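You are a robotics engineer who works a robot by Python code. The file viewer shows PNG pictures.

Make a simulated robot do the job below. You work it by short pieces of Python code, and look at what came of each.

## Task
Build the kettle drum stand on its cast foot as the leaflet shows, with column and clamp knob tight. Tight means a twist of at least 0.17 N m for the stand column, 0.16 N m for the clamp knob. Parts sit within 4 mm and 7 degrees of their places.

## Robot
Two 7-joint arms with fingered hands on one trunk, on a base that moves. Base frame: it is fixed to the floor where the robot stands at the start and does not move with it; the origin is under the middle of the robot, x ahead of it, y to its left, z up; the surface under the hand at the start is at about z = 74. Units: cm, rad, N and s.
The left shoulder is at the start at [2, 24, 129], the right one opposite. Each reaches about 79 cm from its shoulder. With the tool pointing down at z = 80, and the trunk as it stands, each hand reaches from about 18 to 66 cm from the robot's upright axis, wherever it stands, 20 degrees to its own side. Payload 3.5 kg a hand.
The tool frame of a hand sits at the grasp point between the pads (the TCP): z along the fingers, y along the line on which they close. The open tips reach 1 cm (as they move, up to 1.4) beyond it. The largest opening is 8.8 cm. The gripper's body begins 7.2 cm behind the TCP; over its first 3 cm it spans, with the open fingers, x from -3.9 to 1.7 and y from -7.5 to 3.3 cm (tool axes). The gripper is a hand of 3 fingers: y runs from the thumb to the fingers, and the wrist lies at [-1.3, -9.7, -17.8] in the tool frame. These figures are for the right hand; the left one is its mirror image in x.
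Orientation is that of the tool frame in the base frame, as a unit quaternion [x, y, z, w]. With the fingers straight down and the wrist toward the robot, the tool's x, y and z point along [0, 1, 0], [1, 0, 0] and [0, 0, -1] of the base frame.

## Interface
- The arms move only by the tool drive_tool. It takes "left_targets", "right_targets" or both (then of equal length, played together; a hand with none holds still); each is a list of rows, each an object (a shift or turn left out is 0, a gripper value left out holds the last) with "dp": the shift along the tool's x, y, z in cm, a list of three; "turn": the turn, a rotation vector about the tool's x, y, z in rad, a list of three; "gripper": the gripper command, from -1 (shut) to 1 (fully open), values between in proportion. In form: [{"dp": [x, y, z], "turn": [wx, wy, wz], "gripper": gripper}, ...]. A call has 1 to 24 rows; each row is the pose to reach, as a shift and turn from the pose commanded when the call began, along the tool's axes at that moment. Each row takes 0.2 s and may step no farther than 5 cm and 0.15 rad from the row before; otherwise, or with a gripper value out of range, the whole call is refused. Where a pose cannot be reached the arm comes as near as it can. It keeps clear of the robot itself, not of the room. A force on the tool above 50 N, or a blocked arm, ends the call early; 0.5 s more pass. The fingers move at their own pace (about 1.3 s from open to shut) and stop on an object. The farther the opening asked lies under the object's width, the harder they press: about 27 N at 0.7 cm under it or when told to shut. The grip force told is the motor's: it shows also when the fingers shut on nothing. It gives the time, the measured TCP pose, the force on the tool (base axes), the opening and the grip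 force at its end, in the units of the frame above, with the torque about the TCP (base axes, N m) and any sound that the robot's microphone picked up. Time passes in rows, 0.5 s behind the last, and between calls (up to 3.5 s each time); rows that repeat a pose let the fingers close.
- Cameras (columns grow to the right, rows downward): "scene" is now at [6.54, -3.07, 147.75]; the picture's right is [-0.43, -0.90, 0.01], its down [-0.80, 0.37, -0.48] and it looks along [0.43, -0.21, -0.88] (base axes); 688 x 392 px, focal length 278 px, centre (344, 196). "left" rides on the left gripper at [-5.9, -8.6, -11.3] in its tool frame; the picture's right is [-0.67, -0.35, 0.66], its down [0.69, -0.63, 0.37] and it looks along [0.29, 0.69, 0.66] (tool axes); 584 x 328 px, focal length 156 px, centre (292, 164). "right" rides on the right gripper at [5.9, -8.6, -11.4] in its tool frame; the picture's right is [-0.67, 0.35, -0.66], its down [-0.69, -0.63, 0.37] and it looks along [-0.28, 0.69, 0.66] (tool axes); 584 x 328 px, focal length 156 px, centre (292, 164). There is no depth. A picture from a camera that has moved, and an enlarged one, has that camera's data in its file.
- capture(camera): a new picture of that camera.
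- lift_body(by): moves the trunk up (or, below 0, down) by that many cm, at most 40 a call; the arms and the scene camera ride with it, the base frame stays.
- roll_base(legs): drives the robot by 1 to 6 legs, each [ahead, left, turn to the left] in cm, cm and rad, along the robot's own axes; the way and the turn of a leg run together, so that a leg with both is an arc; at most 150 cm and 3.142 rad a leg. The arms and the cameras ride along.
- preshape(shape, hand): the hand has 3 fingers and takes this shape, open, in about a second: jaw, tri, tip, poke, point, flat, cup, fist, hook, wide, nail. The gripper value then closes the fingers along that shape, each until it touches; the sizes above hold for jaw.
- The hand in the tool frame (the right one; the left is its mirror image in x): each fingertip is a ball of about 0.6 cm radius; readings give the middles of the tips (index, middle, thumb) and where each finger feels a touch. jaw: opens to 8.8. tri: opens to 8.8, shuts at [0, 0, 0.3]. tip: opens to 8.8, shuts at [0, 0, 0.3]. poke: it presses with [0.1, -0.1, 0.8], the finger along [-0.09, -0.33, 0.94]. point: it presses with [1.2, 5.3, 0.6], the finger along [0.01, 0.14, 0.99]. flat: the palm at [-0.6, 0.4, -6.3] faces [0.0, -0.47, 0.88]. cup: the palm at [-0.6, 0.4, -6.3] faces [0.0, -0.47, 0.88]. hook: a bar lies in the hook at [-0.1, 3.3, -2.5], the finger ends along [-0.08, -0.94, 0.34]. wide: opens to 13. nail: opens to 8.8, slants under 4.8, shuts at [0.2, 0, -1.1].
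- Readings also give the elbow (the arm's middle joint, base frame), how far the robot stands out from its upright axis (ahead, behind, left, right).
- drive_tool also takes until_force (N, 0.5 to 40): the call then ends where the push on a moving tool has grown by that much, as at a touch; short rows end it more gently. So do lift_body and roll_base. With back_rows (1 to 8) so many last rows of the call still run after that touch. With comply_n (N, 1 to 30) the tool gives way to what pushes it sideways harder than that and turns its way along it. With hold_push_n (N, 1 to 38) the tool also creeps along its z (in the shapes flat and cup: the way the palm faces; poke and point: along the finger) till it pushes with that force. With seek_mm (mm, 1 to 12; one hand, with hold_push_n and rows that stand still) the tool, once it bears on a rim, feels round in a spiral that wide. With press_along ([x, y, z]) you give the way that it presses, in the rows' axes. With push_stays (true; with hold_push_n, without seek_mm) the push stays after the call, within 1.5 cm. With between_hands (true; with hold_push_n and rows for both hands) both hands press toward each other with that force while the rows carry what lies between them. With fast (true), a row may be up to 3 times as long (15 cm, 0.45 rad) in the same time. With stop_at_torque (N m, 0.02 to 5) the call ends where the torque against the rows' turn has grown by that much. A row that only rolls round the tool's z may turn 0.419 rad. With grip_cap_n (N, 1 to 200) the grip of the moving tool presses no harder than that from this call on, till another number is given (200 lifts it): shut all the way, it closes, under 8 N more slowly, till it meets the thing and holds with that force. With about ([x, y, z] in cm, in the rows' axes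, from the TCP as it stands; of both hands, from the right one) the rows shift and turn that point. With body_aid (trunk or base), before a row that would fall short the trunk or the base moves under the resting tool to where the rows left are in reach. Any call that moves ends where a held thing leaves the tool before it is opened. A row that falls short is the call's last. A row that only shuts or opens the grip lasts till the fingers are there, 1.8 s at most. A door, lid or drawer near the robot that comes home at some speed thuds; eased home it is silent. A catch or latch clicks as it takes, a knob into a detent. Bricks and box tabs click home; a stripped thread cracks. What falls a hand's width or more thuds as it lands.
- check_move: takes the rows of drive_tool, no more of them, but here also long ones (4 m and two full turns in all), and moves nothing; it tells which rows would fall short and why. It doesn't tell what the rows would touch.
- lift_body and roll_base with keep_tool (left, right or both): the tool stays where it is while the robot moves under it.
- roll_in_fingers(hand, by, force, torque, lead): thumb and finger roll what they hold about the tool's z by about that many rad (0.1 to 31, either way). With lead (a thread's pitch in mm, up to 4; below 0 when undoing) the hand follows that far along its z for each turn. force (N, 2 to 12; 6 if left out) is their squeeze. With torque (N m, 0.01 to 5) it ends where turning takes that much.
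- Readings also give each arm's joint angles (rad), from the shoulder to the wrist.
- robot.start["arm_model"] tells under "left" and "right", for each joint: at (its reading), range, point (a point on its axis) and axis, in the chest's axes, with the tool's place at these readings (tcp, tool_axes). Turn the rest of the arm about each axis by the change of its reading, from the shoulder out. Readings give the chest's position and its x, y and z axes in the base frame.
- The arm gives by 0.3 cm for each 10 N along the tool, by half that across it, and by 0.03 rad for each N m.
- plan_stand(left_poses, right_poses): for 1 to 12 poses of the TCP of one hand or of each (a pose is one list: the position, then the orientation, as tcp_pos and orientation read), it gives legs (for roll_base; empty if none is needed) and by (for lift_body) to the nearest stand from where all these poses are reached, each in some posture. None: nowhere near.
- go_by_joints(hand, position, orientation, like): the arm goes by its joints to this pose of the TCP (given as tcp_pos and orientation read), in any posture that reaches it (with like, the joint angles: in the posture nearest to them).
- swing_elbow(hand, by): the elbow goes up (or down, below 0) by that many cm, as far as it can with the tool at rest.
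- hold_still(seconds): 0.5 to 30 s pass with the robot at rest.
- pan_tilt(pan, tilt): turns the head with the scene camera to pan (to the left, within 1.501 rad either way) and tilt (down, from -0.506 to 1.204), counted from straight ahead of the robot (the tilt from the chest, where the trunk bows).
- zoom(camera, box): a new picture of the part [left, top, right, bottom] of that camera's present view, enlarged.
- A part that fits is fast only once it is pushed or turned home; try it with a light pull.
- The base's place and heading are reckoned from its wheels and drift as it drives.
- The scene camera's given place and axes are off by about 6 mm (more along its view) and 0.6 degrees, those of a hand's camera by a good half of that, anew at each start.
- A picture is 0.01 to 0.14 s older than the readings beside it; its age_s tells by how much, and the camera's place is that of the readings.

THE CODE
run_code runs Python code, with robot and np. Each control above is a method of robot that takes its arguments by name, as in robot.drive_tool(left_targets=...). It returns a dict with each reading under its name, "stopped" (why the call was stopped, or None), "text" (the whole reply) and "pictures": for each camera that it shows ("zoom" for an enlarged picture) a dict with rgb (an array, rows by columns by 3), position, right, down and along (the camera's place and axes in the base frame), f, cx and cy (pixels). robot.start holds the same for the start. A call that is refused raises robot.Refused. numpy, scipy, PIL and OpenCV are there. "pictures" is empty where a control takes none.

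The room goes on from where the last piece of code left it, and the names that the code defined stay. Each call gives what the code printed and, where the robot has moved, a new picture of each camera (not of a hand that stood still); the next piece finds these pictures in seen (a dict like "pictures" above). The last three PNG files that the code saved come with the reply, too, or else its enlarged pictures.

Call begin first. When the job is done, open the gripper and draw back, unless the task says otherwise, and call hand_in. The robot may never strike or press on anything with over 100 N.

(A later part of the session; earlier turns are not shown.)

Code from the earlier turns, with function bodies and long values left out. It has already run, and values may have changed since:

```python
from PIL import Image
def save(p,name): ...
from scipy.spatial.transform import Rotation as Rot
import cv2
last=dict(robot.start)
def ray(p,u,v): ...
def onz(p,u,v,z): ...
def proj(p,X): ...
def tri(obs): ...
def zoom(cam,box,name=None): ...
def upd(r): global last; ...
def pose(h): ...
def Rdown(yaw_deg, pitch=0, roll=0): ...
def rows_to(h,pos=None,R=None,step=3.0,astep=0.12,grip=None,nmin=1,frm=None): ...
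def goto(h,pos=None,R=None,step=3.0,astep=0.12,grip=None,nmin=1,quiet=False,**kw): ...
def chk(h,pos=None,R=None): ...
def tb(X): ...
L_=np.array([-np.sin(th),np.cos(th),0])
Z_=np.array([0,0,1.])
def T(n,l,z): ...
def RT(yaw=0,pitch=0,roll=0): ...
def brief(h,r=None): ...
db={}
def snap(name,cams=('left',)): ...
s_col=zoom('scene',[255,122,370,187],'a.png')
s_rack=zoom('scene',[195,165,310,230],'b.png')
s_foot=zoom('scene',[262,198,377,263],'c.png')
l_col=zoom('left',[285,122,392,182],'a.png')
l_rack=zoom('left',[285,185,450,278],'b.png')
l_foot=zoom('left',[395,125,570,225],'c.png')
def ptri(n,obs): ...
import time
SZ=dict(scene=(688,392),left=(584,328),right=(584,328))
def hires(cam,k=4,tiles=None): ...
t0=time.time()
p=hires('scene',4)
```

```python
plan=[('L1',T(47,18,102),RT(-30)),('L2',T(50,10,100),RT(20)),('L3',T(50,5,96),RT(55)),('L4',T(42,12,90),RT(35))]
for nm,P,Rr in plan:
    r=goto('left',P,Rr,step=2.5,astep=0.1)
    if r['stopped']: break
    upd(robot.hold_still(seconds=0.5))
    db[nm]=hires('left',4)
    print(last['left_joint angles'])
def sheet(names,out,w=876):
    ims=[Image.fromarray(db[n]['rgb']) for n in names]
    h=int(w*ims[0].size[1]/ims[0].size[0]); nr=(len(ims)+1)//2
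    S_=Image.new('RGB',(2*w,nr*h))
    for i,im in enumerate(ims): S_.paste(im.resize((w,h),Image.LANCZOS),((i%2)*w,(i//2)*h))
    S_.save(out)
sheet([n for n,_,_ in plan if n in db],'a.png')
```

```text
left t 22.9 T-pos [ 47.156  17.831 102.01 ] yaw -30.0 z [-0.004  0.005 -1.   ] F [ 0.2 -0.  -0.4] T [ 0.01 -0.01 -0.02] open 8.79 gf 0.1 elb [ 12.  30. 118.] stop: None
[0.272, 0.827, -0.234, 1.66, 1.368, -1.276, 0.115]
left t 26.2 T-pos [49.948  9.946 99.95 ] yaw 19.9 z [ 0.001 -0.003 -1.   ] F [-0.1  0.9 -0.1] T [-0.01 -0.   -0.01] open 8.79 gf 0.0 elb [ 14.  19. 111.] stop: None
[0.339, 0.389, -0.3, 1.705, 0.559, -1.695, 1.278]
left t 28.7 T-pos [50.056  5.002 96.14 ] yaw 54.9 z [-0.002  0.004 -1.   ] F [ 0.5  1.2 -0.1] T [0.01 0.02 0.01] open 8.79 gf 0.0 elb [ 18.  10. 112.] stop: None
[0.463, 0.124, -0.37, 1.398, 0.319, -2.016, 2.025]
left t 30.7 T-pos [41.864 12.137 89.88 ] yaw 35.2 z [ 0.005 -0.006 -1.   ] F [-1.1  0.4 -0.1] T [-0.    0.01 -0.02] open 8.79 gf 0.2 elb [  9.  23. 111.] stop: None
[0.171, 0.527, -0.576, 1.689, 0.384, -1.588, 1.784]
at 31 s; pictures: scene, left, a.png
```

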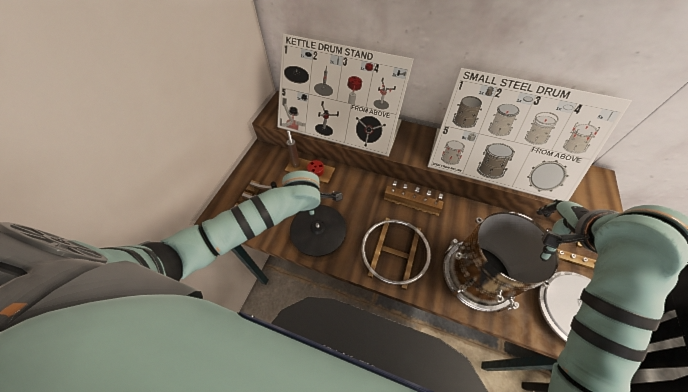

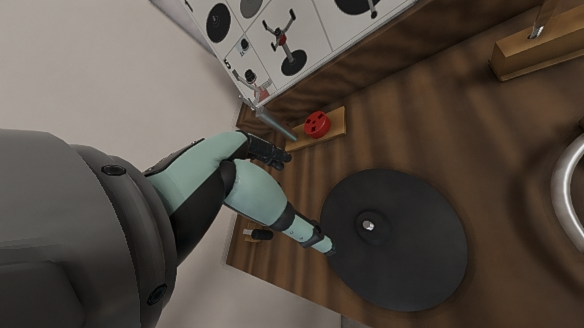

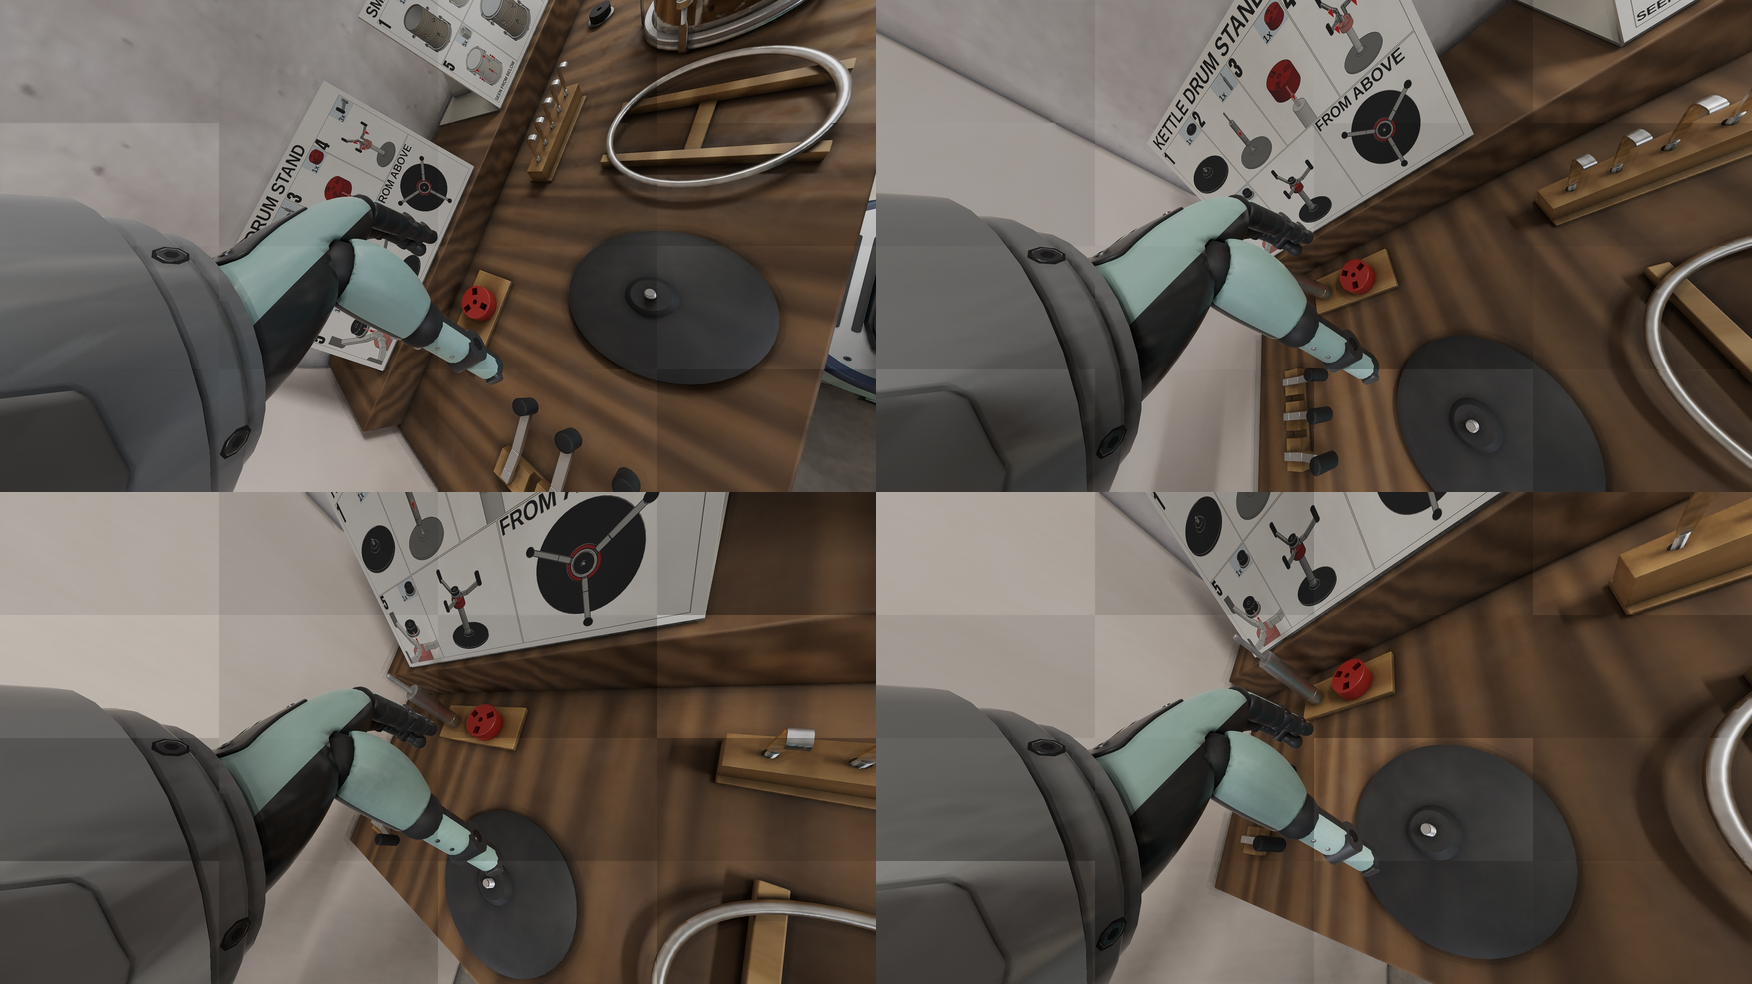

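```python
plan=[('L5',T(46,20,93),RT(15,-25,0)),('L6',T(48,28,99),RT(15,15,0)),('L7',T(46,24,98),RT(10,0,22)),('L8',T(46,20,98),RT(10,0,-22))]
for nm,P,Rr in plan:
    c=robot.check_move(left_targets=rows_to('left',P,Rr,step=20,astep=0.5)); 
    if 'every row is in reach' not in c['text']: print(nm,c['text']); continue
    r=goto('left',P,Rr,step=2.5,astep=0.1)
    if r['stopped']: break
    upd(robot.hold_still(seconds=0.5))
    db[nm]=hires('left',4)
    print(last['left_joint angles'])
sheet([n for n,_,_ in plan if n in db],'a.png')
```

```text
left t 32.9 T-pos [46.083 19.848 93.17 ] yaw 14.6 z [ 0.407  0.111 -0.907] F [-0.1  0.4  0.2] T [-0.01 -0.    0.03] open 8.79 gf 0.2 elb [  7.  30. 116.] stop: None
[0.12, 0.84, -0.689, 1.681, -0.195, -0.937, 1.785]
left t 35.6 T-pos [47.984 28.205 98.91 ] yaw 15.0 z [-0.25  -0.065 -0.966] F [-0.7 -0.1 -0.8] T [-0.01 -0.   -0.01] open 8.79 gf 0.1 elb [ 16.  34. 128.] stop: None
[0.62, 1.155, -0.888, 1.412, 1.356, -1.126, 1.016]
left t 37.6 T-pos [46.158 24.08  97.94 ] yaw 10.5 z [-0.074  0.369 -0.927] F [-0.9 -0.5  0.4] T [-0.04 -0.01  0.03] open 8.79 gf 0.2 elb [ 16.  33. 125.] stop: None
[0.565, 1.073, -0.991, 1.73, 0.749, -1.445, 1.47]
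left t 40.1 T-pos [46.261 20.295 97.85 ] yaw 9.5 z [ 0.066 -0.367 -0.928] F [ 0.7 -0.1 -0.5] T [-0.03 -0.03 -0.04] open 8.79 gf 0.2 elb [ 11.  36. 128.] stop: None
[0.419, 1.234, -0.92, 1.66, 0.962, -0.483, 1.206]
at 41 s; pictures: scene, left, a.png
```

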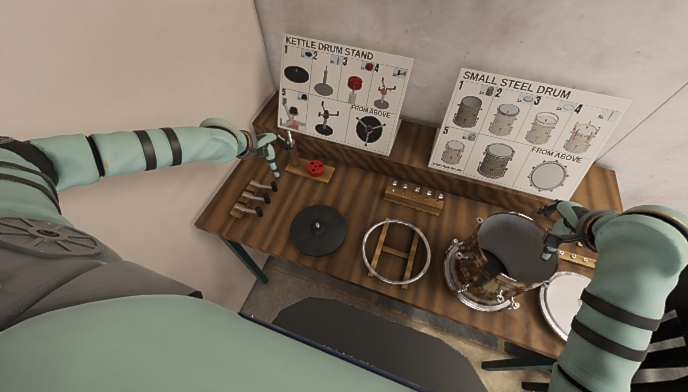

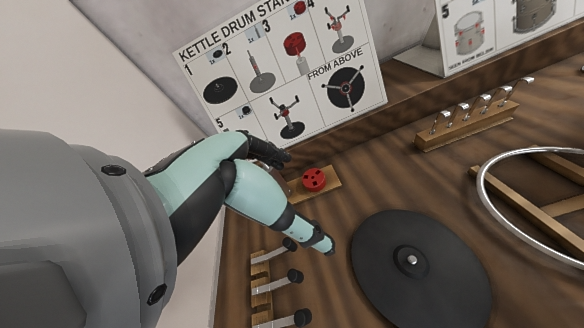

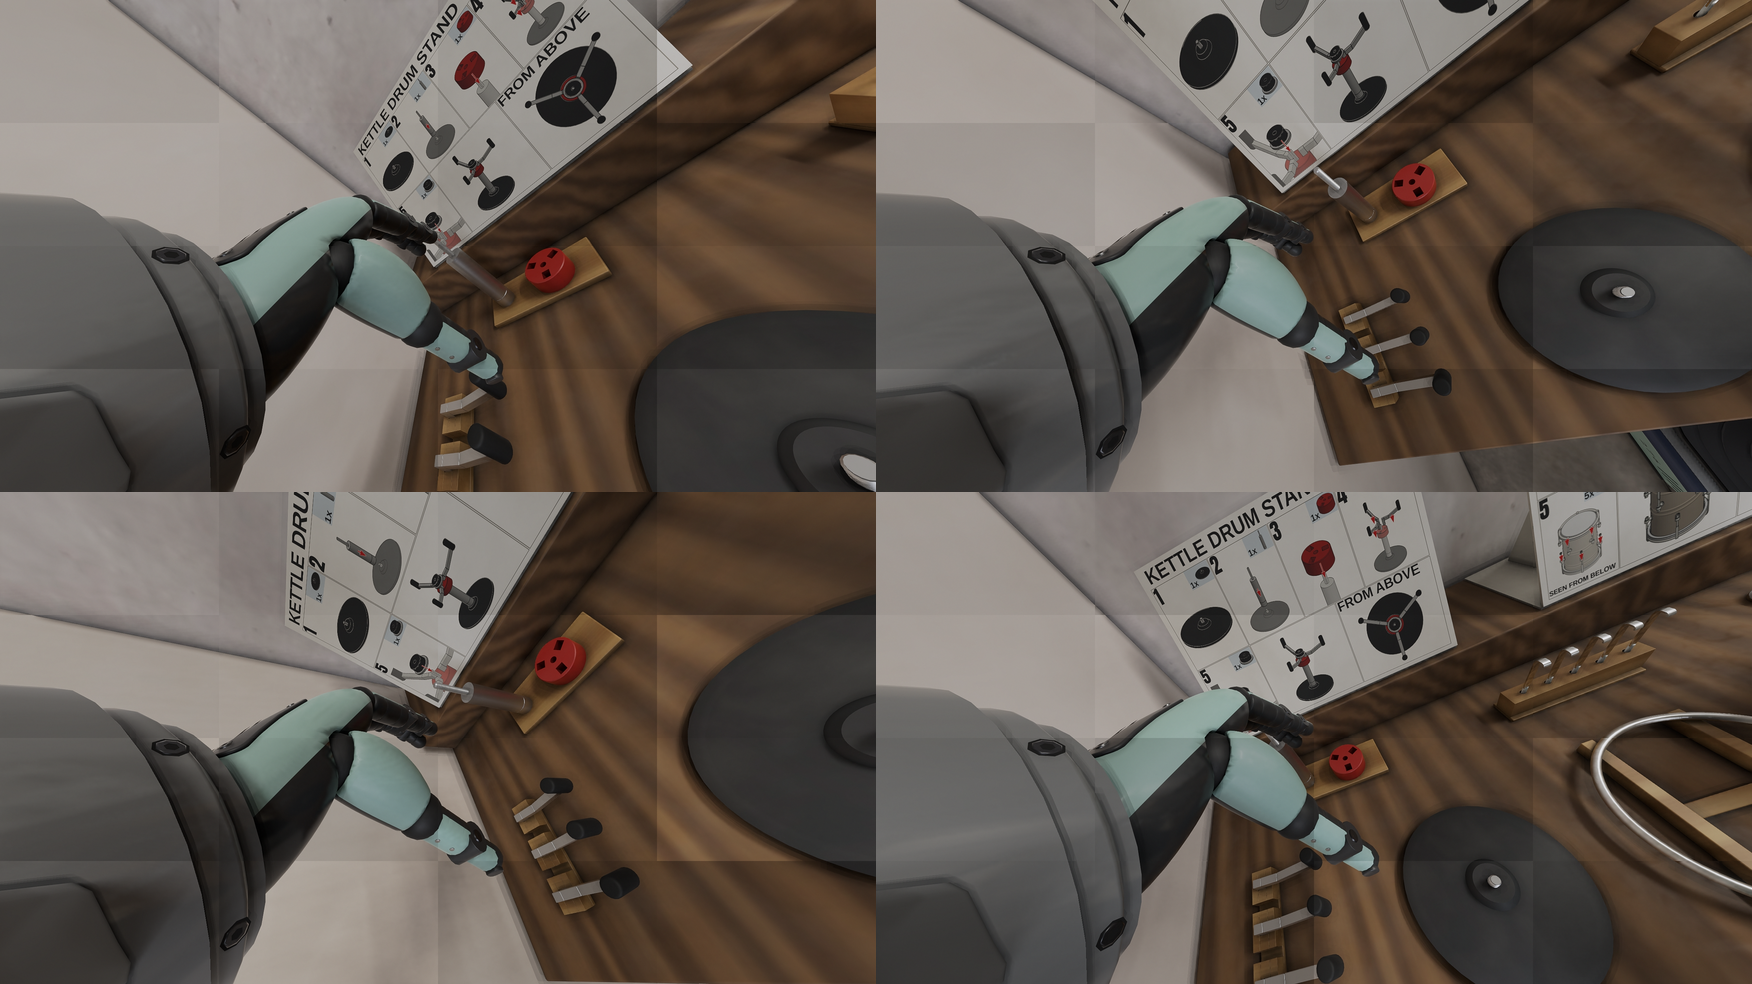

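```python
from scipy.optimize import least_squares
from scipy.sparse import lil_matrix
import itertools
sift=cv2.SIFT_create(nfeatures=5000,contrastThreshold=0.02)
def handmask(cam,shape):
    m=np.full(shape[:2],255,np.uint8); k=shape[1]/584
    if cam=='left' or cam=='right':
        poly=np.array([(0,120),(130,135),(200,130),(245,122),(298,150),(295,175),(290,200),(345,240),(335,262),(270,235),(215,215),(182,270),(170,328),(0,328)],float)
        if cam=='right': poly[:,0]=584-poly[:,0]
        cv2.fillPoly(m,[(poly*k).astype(np.int32)],0)
    return m
def feats(p):
    if 'kp' not in p:
        g=cv2.cvtColor(p['rgb'],cv2.COLOR_RGB2GRAY)
        kp,de=sift.detectAndCompute(g,handmask(p['cam'],g.shape))
        p['kp']=np.array([k.pt for k in kp])+0.5-0.25; p['de']=de
    return p['kp'],p['de']
def rays(p,uv):
    d=np.array(p['along'])+np.outer((uv[:,0]-p['cx'])/p['f'],p['right'])+np.outer((uv[:,1]-p['cy'])/p['f'],p['down'])
    return d/np.linalg.norm(d,axis=1,keepdims=True)
def match(a,b,tol=1.2):
    ka,da=feats(db[a]);kb,dbb=feats(db[b])
    mm=cv2.BFMatcher().knnMatch(da,dbb,k=2)
    g=np.array([(m.queryIdx,m.trainIdx) for m,n in mm if m.distance<0.72*n.distance]).reshape(-1,2)
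    if len(g)==0: return g
    ra,rb=rays(db[a],ka[g[:,0]]),rays(db[b],kb[g[:,1]]); base=np.array(db[b]['position'])-db[a]['position']
    n=np.cross(ra,rb); nn=np.linalg.norm(n,axis=1); dist=np.abs(n@base)/nn
    ta=np.einsum('ij,ij->i',np.cross(base,rb),n)/nn**2
    X=np.array(db[a]['position'])+ra*ta[:,None]
    ok=(dist<tol)&(ta>10)&(ta<130)&(X[:,2]>70)&(X[:,2]<125)&(nn>0.05)
    return g[ok]
def tracks(names,tol=1.2):
    par={}
    def f(x):
        while par.setdefault(x,x)!=x: x=par[x]
        return x
    for a,b in itertools.combinations(names,2):
        for i,j in match(a,b,tol): par[f((a,int(i)))]=f((b,int(j)))
    G={}
    for x in list(par): G.setdefault(f(x),[]).append(x)
    out=[]
    for g in G.values():
        if len(g)>=3 and len({n for n,_ in g})==len(g):
            obs=[(n,*db[n]['kp'][i]) for n,i in g]
            X,e=tri([(db[n],u,v) for n,u,v in obs])
            if max(e)<tol: out.append((X,obs))
    return out
names=['L%d'%i for i in range(9)]
trk=tracks(names); print(len(trk),sum(len(o) for _,o in trk))
from collections import Counter
print(Counter(n for _,o in trk for n,_,_ in o))
XX=np.array([tb(X) for X,_ in trk]); print((XX[:,2]<80).sum())
```

```text
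518 2020
Counter({'L0': 377, 'L8': 351, 'L2': 309, 'L5': 276, 'L7': 191, 'L6': 146, 'L1': 145, 'L3': 131, 'L4': 94})
71
at 41 s; pictures: none, as the robot has not moved
```

```python
def camR(p): 
    M=np.array([p['right'],p['down'],p['along']],float).T
    U,_,Vt=np.linalg.svd(M); return U@Vt
def bundle(names,trk,groups,sig_p=0.03,sig_r=0.001,intr=True,fixed=None):
    # groups: name->group id ; per group 6 dof (camera axes) + f scale + k1
    gs=sorted(set(groups[n] for n in names)); ni={n:i for i,n in enumerate(names)}
    oi=np.array([ni[n] for _,o in trk for n,_,_ in o]); op=np.array([k for k,(_,o) in enumerate(trk) for _ in o])
    uv=np.array([(u,v) for _,o in trk for _,u,v in o])
    C=np.array([db[n]['position'] for n in names],float); Rm=np.array([camR(db[n]) for n in names])
    F=np.array([[db[n]['f'],db[n]['cx'],db[n]['cy']] for n in names]); gi=np.array([gs.index(groups[n]) for n in names])
    ng,nv,npt=len(gs),len(names),len(trk)
    def unpack(x): return x[:ng*8].reshape(ng,8),x[ng*8:ng*8+nv*6].reshape(nv,6),x[ng*8+nv*6:].reshape(npt,3)
    def res(x):
        g,v,X=unpack(x)
        d=g[gi,:6]+v
        Cc=C+np.einsum('nij,nj->ni',Rm,d[:,:3]); Rc=Rm@Rot.from_rotvec(d[:,3:]).as_matrix()
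        Y=np.einsum('nji,nj->ni',Rc[oi],X[op]-Cc[oi]); xy=Y[:,:2]/Y[:,2:]
        xy=xy*(1+g[gi[oi],6:7]+g[gi[oi],7:8]*(xy**2).sum(1,keepdims=True))
        e=(xy*F[oi,:1]+F[oi,1:]-uv)/0.7
        e=e/np.sqrt(np.sqrt(1+(e**2).sum(1,keepdims=True)/2))
        pr=[(v[:,:3]/sig_p).ravel(),(v[:,3:]/sig_r).ravel()]
        for k,gn in enumerate(gs):
            g0=np.zeros(8); sg=np.array([.5]*3+[.01]*3+([.01,.01] if intr else [1e-6,1e-6]))
            if fixed and gn in fixed: g0=fixed[gn]; sg=np.array([.005]*3+[1e-4]*3+[1e-6,1e-6])
            pr.append((g[k]-g0)/sg)
        return np.concatenate([e.ravel()]+pr)
    x=np.concatenate([np.zeros(ng*8+nv*6),np.array([X for X,_ in trk]).ravel()])
    import scipy.sparse as sp, scipy.sparse.linalg as spl
    nc=ng*8+nv*6; no=len(oi)
    for it in range(15):
        r0=res(x); cols=[]
        for j in range(nc):
            x2=x.copy(); x2[j]+=1e-6; cols.append((res(x2)-r0)/1e-6)
        Jc=sp.csr_matrix(np.array(cols).T)
        rr,cc,vv=[],[],[]
        for a in range(3):
            x2=x.copy(); x2[nc+a::3]+=1e-5; dd=((res(x2)-r0)/1e-5)[:2*no]
            rr.append(np.arange(2*no)); cc.append(np.repeat(op,2)*3+a); vv.append(dd)
        Jp=sp.csr_matrix((np.concatenate(vv),(np.concatenate(rr),np.concatenate(cc))),shape=(len(r0),3*npt))
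        J=sp.hstack([Jc,Jp]).tocsc(); H=(J.T@J+1e-6*sp.eye(len(x))).tocsc()
        dx=spl.spsolve(H,-J.T@r0); x=x+dx
        if np.abs(dx[:nc]).max()<1e-4: break
    r=res(x); g,v,X=unpack(x)
    lu=spl.splu(H); sd=np.array([np.sqrt(lu.solve(np.eye(len(x),1,-j).ravel())[j]) for j in range(ng*8)]).reshape(ng,8)
    print('median px',np.median(np.abs(r[:2*no]))*0.7,'it',it)
    for k,gn in enumerate(gs): print(gn,'t',g[k,:3],'+-',sd[k,:3],'r(deg)',np.degrees(g[k,3:6]),'+-',np.degrees(sd[k,3:6]),'f,k1',g[k,6:].round(4))
    print('view rms',v[:,:3].std(),np.degrees(v[:,3:].std()))
    return dict(zip(gs,g)),dict(zip(names,v)),X
grp={n:'left' for n in names}
G,V,XB=bundle(names,trk,grp)
G,V,XB=bundle(names,trk,grp,intr=False)
```

```text
median px 0.19574713625461435 it 14
left t [-0.196  0.143  0.203] +- [0.047 0.039 0.074] r(deg) [-0.253  0.239 -0.034] +- [0.06  0.057 0.061] f,k1 [ 0.001 -0.   ]
view rms 0.04005925530731796 0.05131225660574183
median px 0.1954669994298719 it 11
left t [-0.204  0.155  0.231] +- [0.046 0.039 0.056] r(deg) [-0.25   0.251 -0.03 ] +- [0.058 0.057 0.061] f,k1 [ 0. -0.]
view rms 0.03947972403716292 0.05146733510526712
at 41 s; pictures: none, as the robot has not moved
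```

```python
CAL={'left':G['left'].copy()}
names2=names+['S0']; trk2=tracks(names2,tol=1.6)
print(Counter(n for _,o in trk2 for n,_,_ in o))
grp['S0']='scene'
G2,V2,XB2=bundle(names2,trk2,grp,intr=False)
CAL={'left':G2['left'].copy(),'scene':G2['scene'].copy(),'right':np.zeros(8)}
def fix(p,cam=None,extra=None):
    if p.get('fixed'): return p
    cam=cam or p['cam']; d=CAL[cam][:6]+(extra if extra is not None else 0)
    Rm=camR(p); q=dict(p); q['position']=np.array(p['position'])+Rm@d[:3]
    Rc=Rm@Rot.from_rotvec(d[3:]).as_matrix(); q['right'],q['down'],q['along']=Rc.T; q['fixed']=True; q['cam']=cam
    return q
D={n:fix(db[n],extra=V2[n]) for n in names2}
s_col,s_rack,s_foot=[fix(p,'scene',V2['S0']) for p in (s_col,s_rack,s_foot)]
l_col,l_rack,l_foot=[fix(p,'left',V2['L0']) for p in (l_col,l_rack,l_foot)]
ptri('rodtop',[(s_col,200,54),(l_col,101,95)])
ptri('coltop',[(s_col,216,122),(l_col,163,145)])
ptri('hubc',[(s_col,362,268),(l_col,370,115)])
ptri('boardFL',[(s_col,180,290),(l_col,275,311)])
ptri('stud',[(s_foot,332,159),(l_foot,252,138)])
def view(p,X,half,size=440):
    # virtual upright camera looking at X; half = half-width in cm at X
    X=np.array(X,float); C=np.array(p['position']); a=X-C; dist=np.linalg.norm(a); a/=dist
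    r=np.cross(a,Z_); r=r/np.linalg.norm(r) if np.linalg.norm(r)>0.05 else -L_
    r=r-a*(r@a); r/=np.linalg.norm(r); d=np.cross(a,r)
    f=size/2/half*dist
    q=dict(position=C,right=r,down=d,along=a,f=f,cx=size/2,cy=size/2,fixed=True)
    K1=np.array([[p['f'],0,p['cx']-.5],[0,p['f'],p['cy']-.5],[0,0,1]]);K2=np.array([[f,0,size/2-.5],[0,f,size/2-.5],[0,0,1]])
    H=K1@np.array([p['right'],p['down'],p['along']])@np.array([r,d,a]).T@np.linalg.inv(K2)
    q['rgb']=cv2.warpPerspective(p['rgb'],H,(size,size),flags=cv2.INTER_CUBIC|cv2.WARP_INVERSE_MAP)
    return q
def montage(qs,out,lines=None,ncol=3,gamma=0.8,labels=None):
    s=qs[0]['rgb'].shape[0]; nr=(len(qs)+ncol-1)//ncol; nc=min(ncol,len(qs))
    M=np.zeros((nr*s,nc*s,3),np.uint8)
    for i,q in enumerate(qs):
        im=(255*(q['rgb']/255.)**gamma).astype(np.uint8).copy()
        ll=lines(i) if callable(lines) else lines
        for ln in (ll or []):
            uv=np.atleast_2d(proj(q,ln))-0.5
            if len(uv)==1: cv2.drawMarker(im,tuple(int(round(x)) for x in uv[0]),(0,255,0),cv2.MARKER_CROSS,7,1)
            else: cv2.polylines(im,[np.round(uv*16).astype(np.int32)],False,(0,255,0),1,cv2.LINE_AA,4)
        if labels: cv2.putText(im,str(labels[i]),(4,14),0,0.5,(255,255,0),1)
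        M[(i//ncol)*s:(i//ncol+1)*s,(i%ncol)*s:(i%ncol+1)*s]=im
    Image.fromarray(M).save(out)
def circ(c,r,ax=Z_,n=48):
    ax=np.array(ax,float); u=np.cross(ax,[1,0,0.01]);u/=np.linalg.norm(u);w=np.cross(ax,u);a=np.linspace(0,2*np.pi,n)
    return np.array(c)+r*(np.outer(np.cos(a),u)+np.outer(np.sin(a),w))
nm=['L0','L4','L5','L6','L7']
qc=[view(D[n],T(61.5,27,84),10,500) for n in nm]+[view(s_col,T(61.5,27,84),10,500)]
montage(qc,'a.png',labels=nm+['S'])
```

```text
Counter({'L8': 384, 'L0': 382, 'L2': 312, 'L5': 273, 'S0': 254, 'L7': 195, 'L1': 166, 'L6': 148, 'L3': 135, 'L4': 98})
median px 0.19225265253937457 it 14
left t [-0.235  0.141  0.23 ] +- [0.044 0.037 0.053] r(deg) [-0.266  0.27  -0.021] +- [0.056 0.055 0.06 ] f,k1 [ 0. -0.]
scene t [-0.54   0.382  0.695] +- [0.139 0.131 0.144] r(deg) [ 0.146 -0.15   0.289] +- [0.097 0.097 0.088] f,k1 [0. 0.]
view rms 0.038915424498956776 0.0478885945479564
rodtop [61.82 27.58 92.17] [0.03 0.03]
coltop [61.95 27.66 86.89] [0. 0.]
hubc [61.69 19.53 77.56] [0.03 0.03]
boardFL [58.25 30.55 74.76] [0.04 0.04]
stud [40.15  9.68 78.28] [0.01 0.01]
at 41 s; pictures: a.png
```

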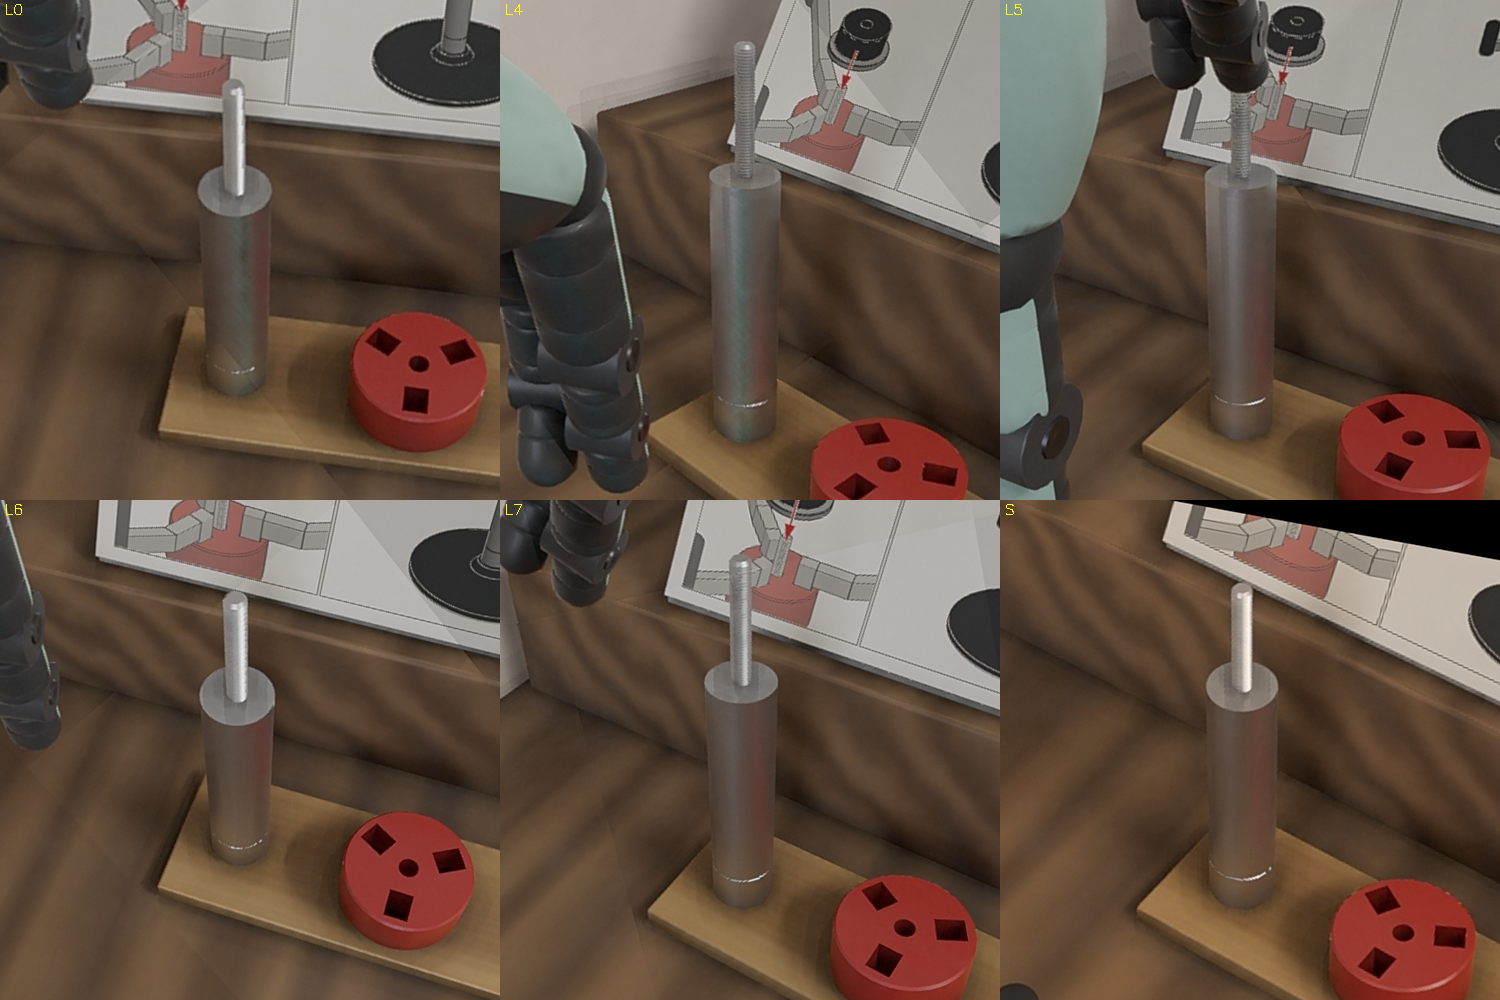

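```python
def mt(name,qs,picks,s=None,ncol=3):
    s=s or qs[0]['rgb'].shape[0]; obs=[]
    for u,v in picks:
        i=int(v//s)*ncol+int(u//s); obs.append((qs[i],u%s+.5,v%s+.5))
    return ptri(name,obs)
rod=mt('rodtop',qc,[(233,86),(744,45),(235,598),(740,560),(1242,589)])
ct=mt('coltop',qc,[(235,190),(745,175),(1241,175),(237,696),(741,681),(1242,686)])
hc=mt('hub',qc,[(419,363),(889,464),(1413,437),(408,867),(904,927),(1403,932)])
sa=mt('A',qc,[(381,342),(872,433),(1385,411),(378,839),(879,896),(1382,899)])
sb=mt('B',qc,[(458,353),(940,474),(1462,440),(450,861),(951,930),(1450,936)])
scc=mt('C',qc,[(415,400),(1394,467),(399,906),(883,961),(1377,964)])
bfl=mt('board',qc,[(160,433),(1143,447),(159,885),(648,911),(1138,910)])
for s_ in (sa,sb,scc): d=tb(s_-hc); print(np.hypot(*d[:2]),np.degrees(np.arctan2(d[1],d[0])))
zb=bfl[2]
lines=[circ(ct,1.4),circ([ct[0],ct[1],zb],1.4),circ(rod,0.4),circ(hc,2.9),circ([hc[0],hc[1],zb],2.9),circ(hc,0.45)]
montage(qc,'a.png',lines,labels=nm+['S'])
nm2=['L0','L1','L5','L6','L7','L8']
qa=[view(D[n],T(42,32.5,78.5),9,520) for n in nm2]
montage(qa,'b.png',labels=nm2)
nm3=['L0','L1','L2','L4','L6','L8']
qf=[view(D[n],T(40.15,9.7,77.3),3.2,400) for n in nm3]
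montage(qf,'c.png',labels=nm3)
```

```text
rodtop [61.88 27.63 92.08] [0.01 0.04 0.02 0.02 0.03]
coltop [61.83 27.6  86.95] [0.02 0.01 0.02 0.03 0.01 0.02]
hub [61.74 19.54 77.48] [0.02 0.03 0.02 0.02 0.01 0.01]
A [62.72 21.19 77.45] [0.07 0.02 0.03 0.03 0.03 0.02]
B [62.61 17.83 77.48] [0.05 0.   0.02 0.04 0.01 0.03]
C [59.81 19.56 77.41] [0.03 0.01 0.04 0.03 0.03]
board [58.45 30.65 74.51] [0.11 0.02 0.1  0.07 0.03]
1.919199238263901 59.23824439564343
1.9230376534926066 -62.824647780079125
1.9243107865136284 179.56350812426498
at 41 s; pictures: a.png, b.png, c.png
```

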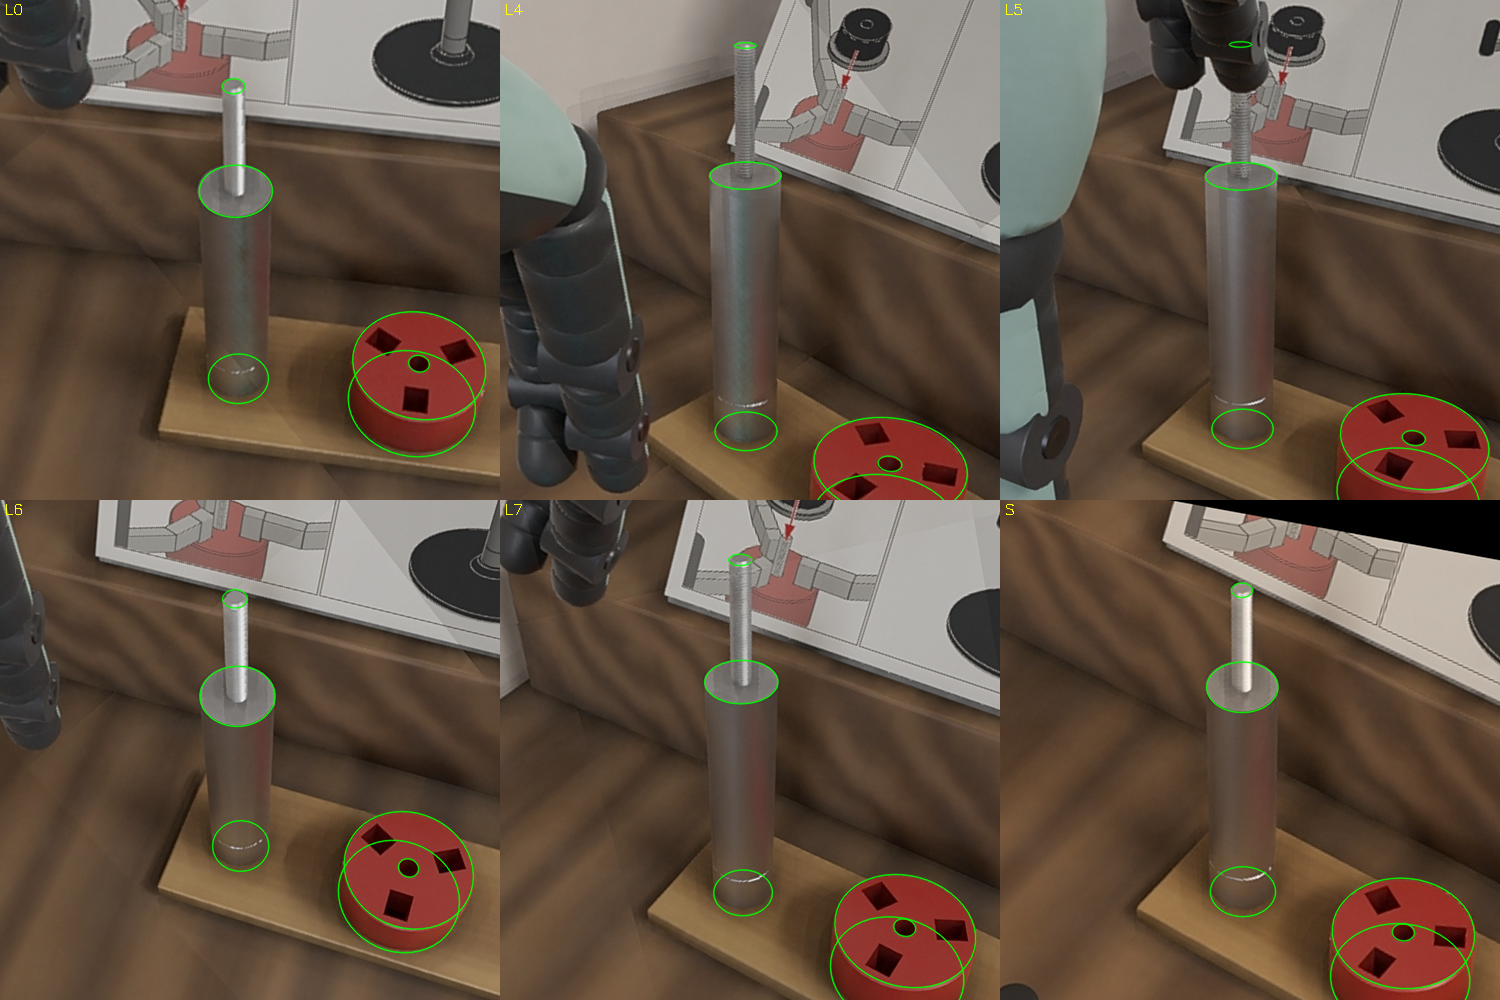

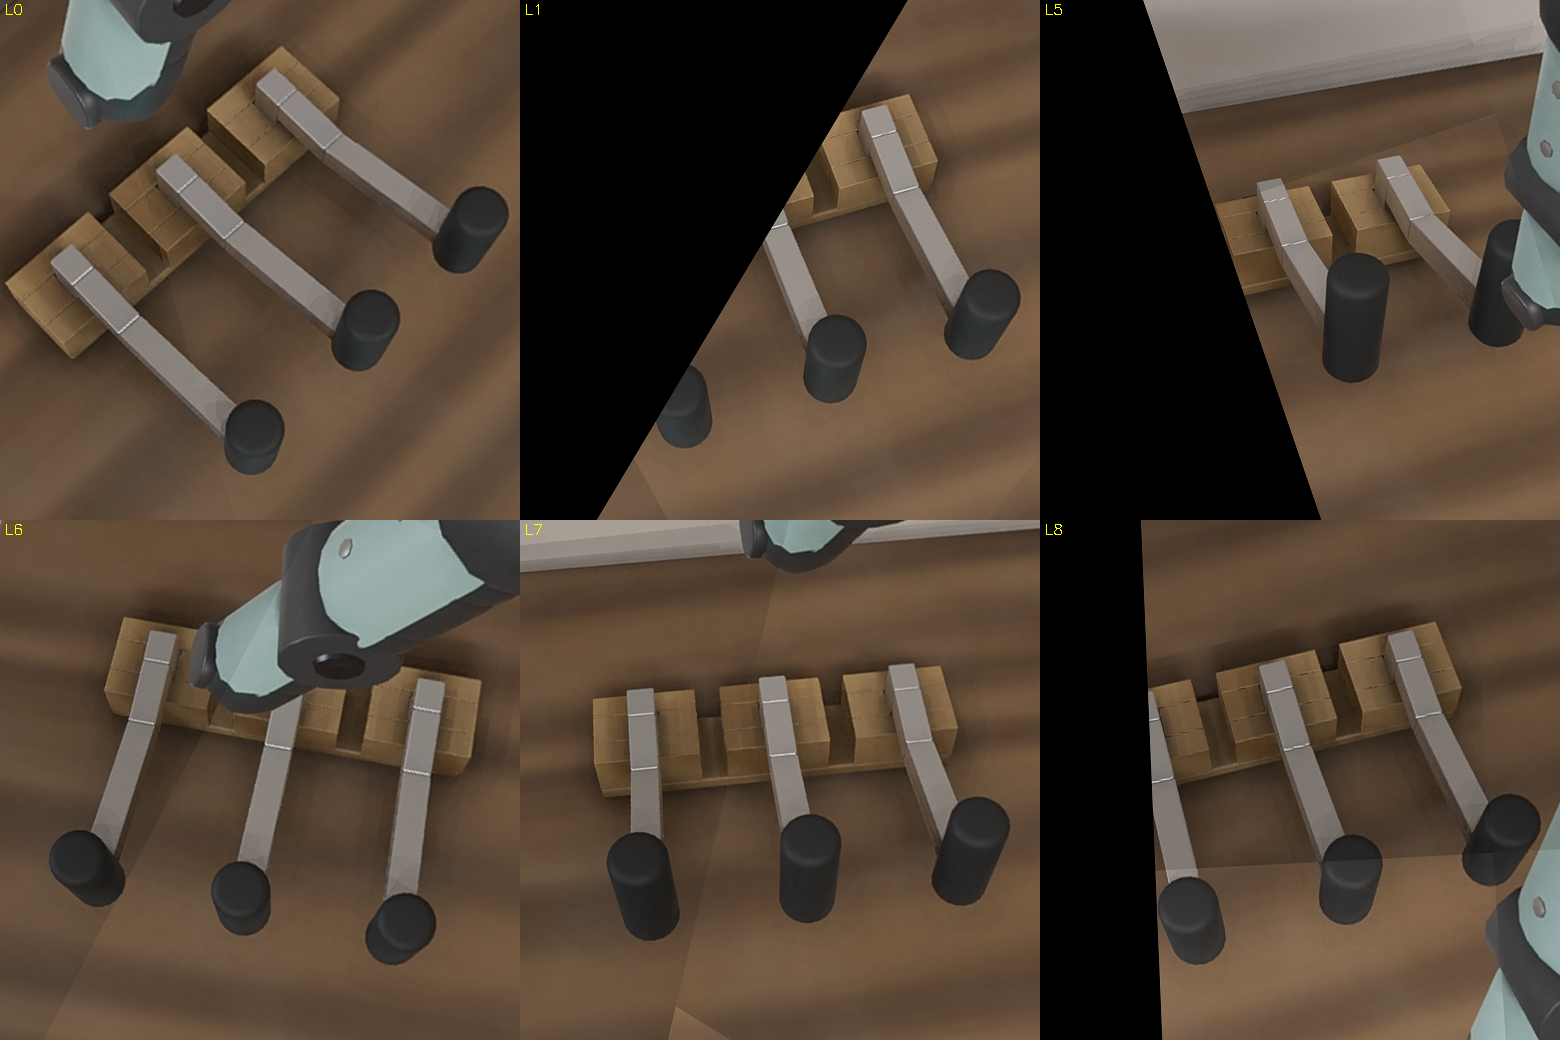

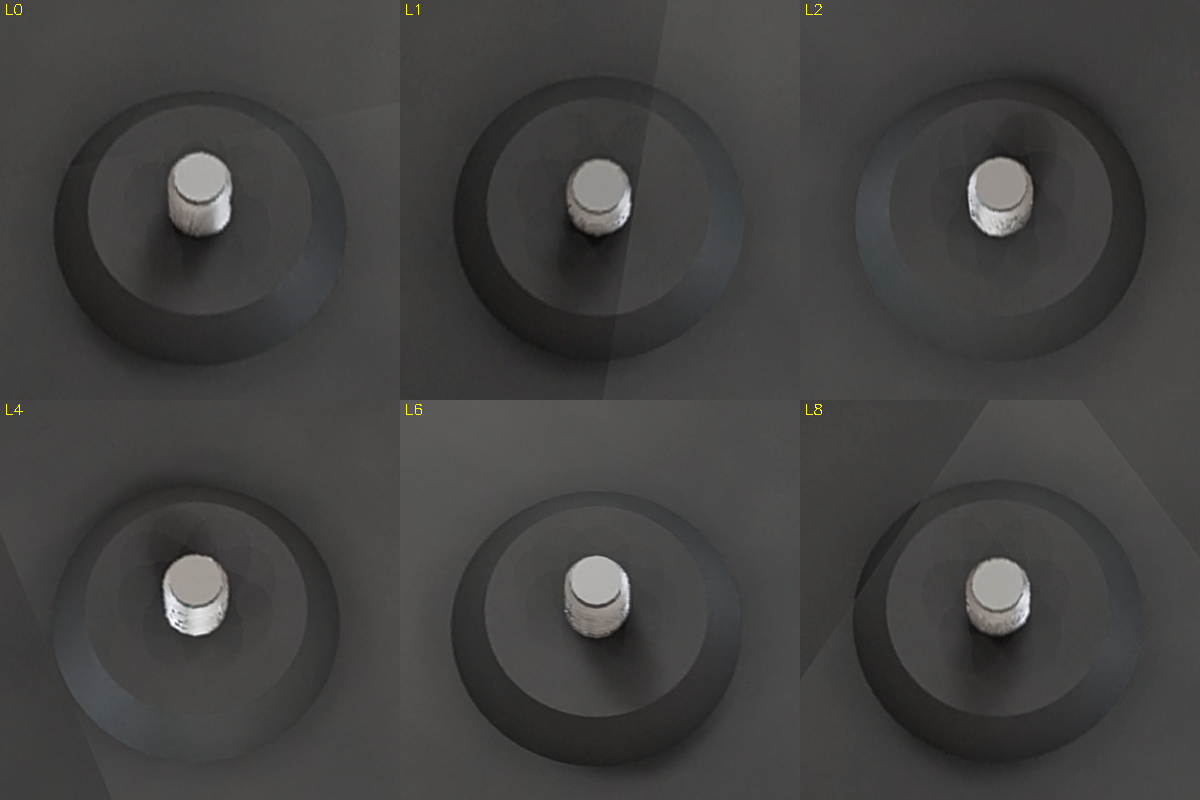

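```python
stud=mt('stud',qf,[(199,177),(598,184),(1000,181),(196,580),(597,580),(998,584)])
boss=mt('boss',qf,[(200,209),(598,206),(1001,207),(197,607),(596,611),(998,608)])
bossb=mt('bossb',qf,[(200,227),(598,218),(1001,219),(197,624),(596,628),(998,620)])
# arms: 1 = far, 3 = near
A={}
A[1]=dict(back=mt('back1',qa,[(266,78),(874,108),(1389,159),(431,681),(901,666),(1401,634)]),
 l1=mt('l1',qa,[(284,98),(880,135),(427,711),(906,690),(1409,659)]),
 l2=mt('l2',qa,[(331,140),(905,190),(1421,218),(416,772),(918,741),(1427,715)]),
 pad=mt('pad',qa,[(480,212),(992,295),(406,920),(979,823),(1511,821)]))
A[2]=dict(back=mt('back2',qa,[(165,163),(1269,181),(772,678),(1271,664)]),
 l1=mt('l1',qa,[(186,184),(1274,201),(775,701),(1279,690)]),
 l2=mt('l2',qa,[(233,230),(1294,244),(278,746),(783,755),(1297,748)]),
 pad=mt('pad',qa,[(370,315),(837,340),(1357,276),(240,888),(810,839),(1352,862)]))
A[3]=dict(back=mt('back3',qa,[(61,253),(163,632),(640,689)]),
 l1=mt('l1',qa,[(82,275),(157,661),(641,714)]),
 l2=mt('l2',qa,[(128,324),(141,721),(644,769),(1163,779)]),
 pad=mt('pad',qa,[(254,427),(78,857),(637,858),(1188,905)]))
nm3=['L0','L1','L4','L6','L8','S0']
qf2=[view(D[n],T(40.15,9.7,75.3),12,500) for n in nm3]
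cf=np.array([stud[0],stud[1],0])
montage(qf2,'a.png',[circ(cf+Z_*bossb[2],9.0),circ(cf+Z_*74.0,9.0)],labels=nm3)
```

```text
stud [40.16  9.72 78.33] [0.01 0.03 0.02 0.06 0.04 0.01]
boss [40.17  9.71 76.82] [0.03 0.01 0.01 0.05 0.05 0.02]
bossb [40.16  9.7  75.93] [0.03 0.02 0.02 0.06 0.05 0.01]
back1 [47.37 37.63 77.89] [0.04 0.02 0.01 0.01 0.01 0.05]
l1 [47.4  36.67 77.52] [0.04 0.09 0.08 0.03 0.08]
l2 [47.35 34.18 77.6 ] [0.05 0.03 0.02 0.04 0.01 0.02]
pad [47.35 27.86 81.9 ] [0.01 0.03 0.02 0.01 0.01]
back2 [42.35 37.71 77.85] [0.05 0.04 0.04 0.01]
l1 [42.32 36.62 77.74] [0.01 0.07 0.03 0.05]
l2 [42.34 34.17 77.63] [0.02 0.04 0.01 0.01 0.04]
pad [42.31 27.88 81.98] [0.03 0.03 0.03 0.03 0.01 0.03]
back3 [37.33 37.71 77.89] [0.02 0.02 0.02]
l1 [37.33 36.61 77.73] [0.03 0.05 0.02]
l2 [37.33 34.2  77.63] [0.05 0.04 0.04 0.12]
pad [37.3  27.89 81.95] [0.03 0.03 0.02 0.02]
at 41 s; pictures: a.png
```

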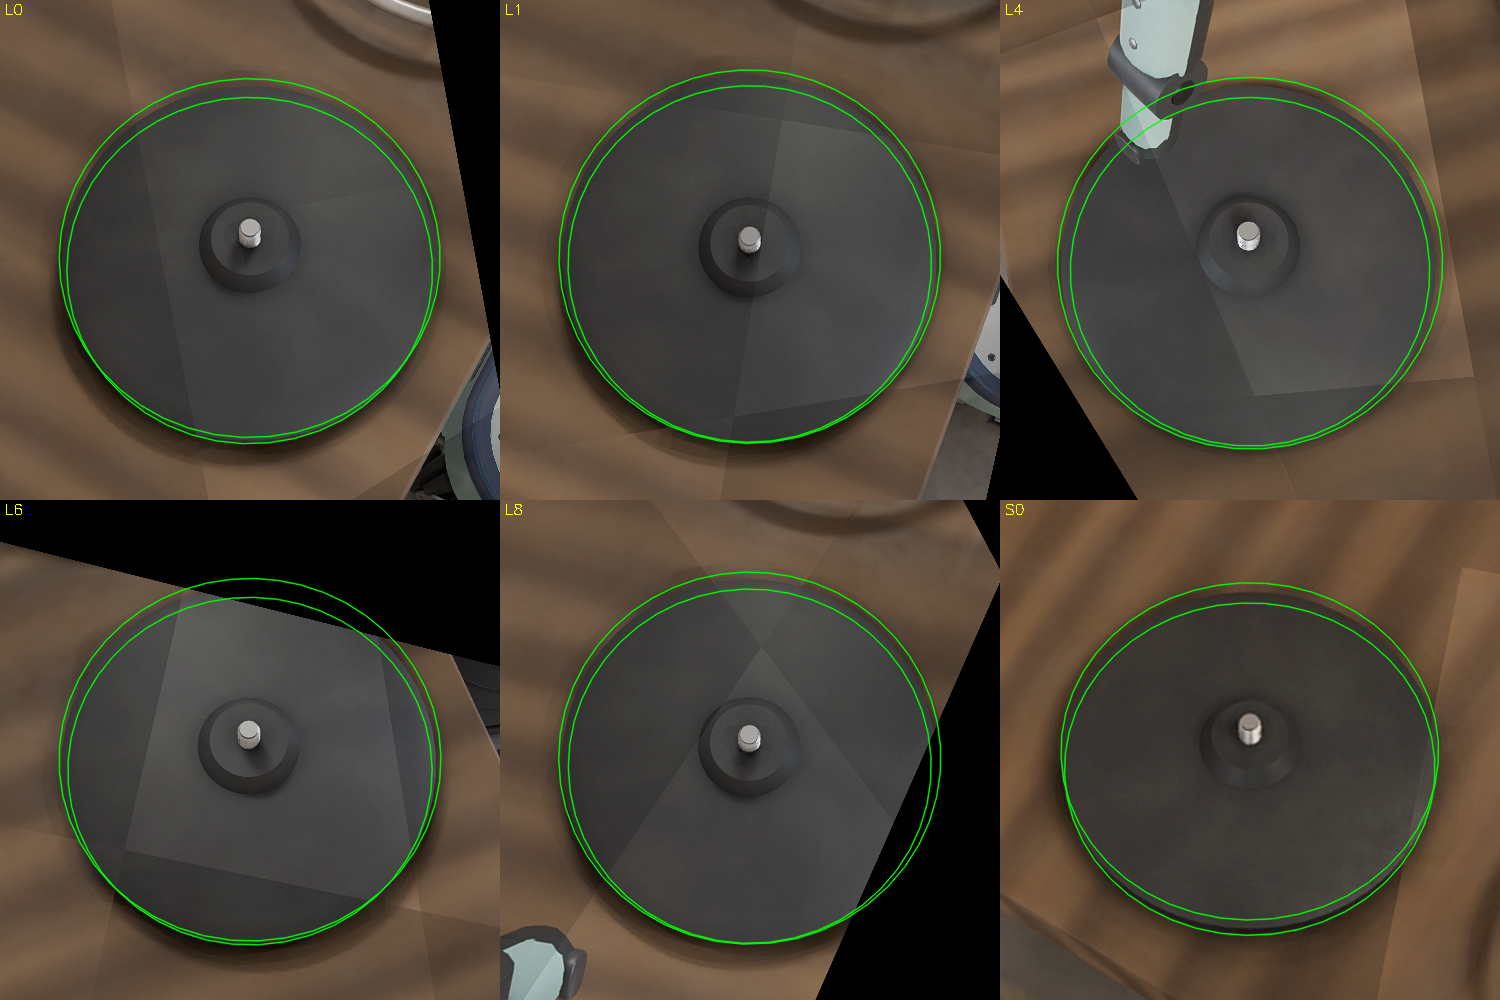

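```python
XT=np.array([tb(X) for X in XB2]); m=(XT[:,2]>82)&(XT[:,1]>0)&(XT[:,1]<40)&(XT[:,0]>65)
co=np.polyfit(XT[m,2],XT[m,0],1); print(co,XT[m].min(0),XT[m].max(0))
def P7(P,Rr): return [float(x) for x in list(P)+list(Rr.as_quat())]
print(robot.plan_stand(left_poses=[P7(T(61.85,27.6,86.4),RT(20)),P7(T(61.85,27.6,96),RT(20)),P7(T(61.75,19.5,76.3),RT(15)),P7(T(40.16,9.7,90),RT(15))])['text'])
chk('left',T(61.85,27.6,86.4),RT(20))
q=view(D['L4'],T(68,20,80),14,700); q2=view(D['L6'],T(68,20,80),14,700)
montage([q,q2],'a.png',[np.array([T(n,5,74),T(n,40,74)]) for n in (68,70,72)])
print(last['chest position'],tb(last['chest position']),last['trunk travel left (down, up)'])
```

```text
[ 0.562 23.256] [67.337  0.076 82.54 ] [ 84.891  37.26  109.082]
legs: [[0.0, 7.5, 0.0]]
by: -30.0
left hand would fall short: row 2 (row 2: the arm is stretched; short by 3.2 cm and 0.07 rad; the last pose is in reach with the trunk moved by -15.0 cm; with body_aid the robot looks for a place from which the rows are in reach)
left fingertips at the last pose, as now bent (base frame): [[72.4, 2.4, 86.3], [72.5, 3.8, 86.2], [62.5, 3.1, 86.4]]
[-7.96, -12.83, 137.03] [ -2.708 -14.854 137.03 ] [-44.5, 1.0]
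at 41 s; pictures: scene, a.png
```

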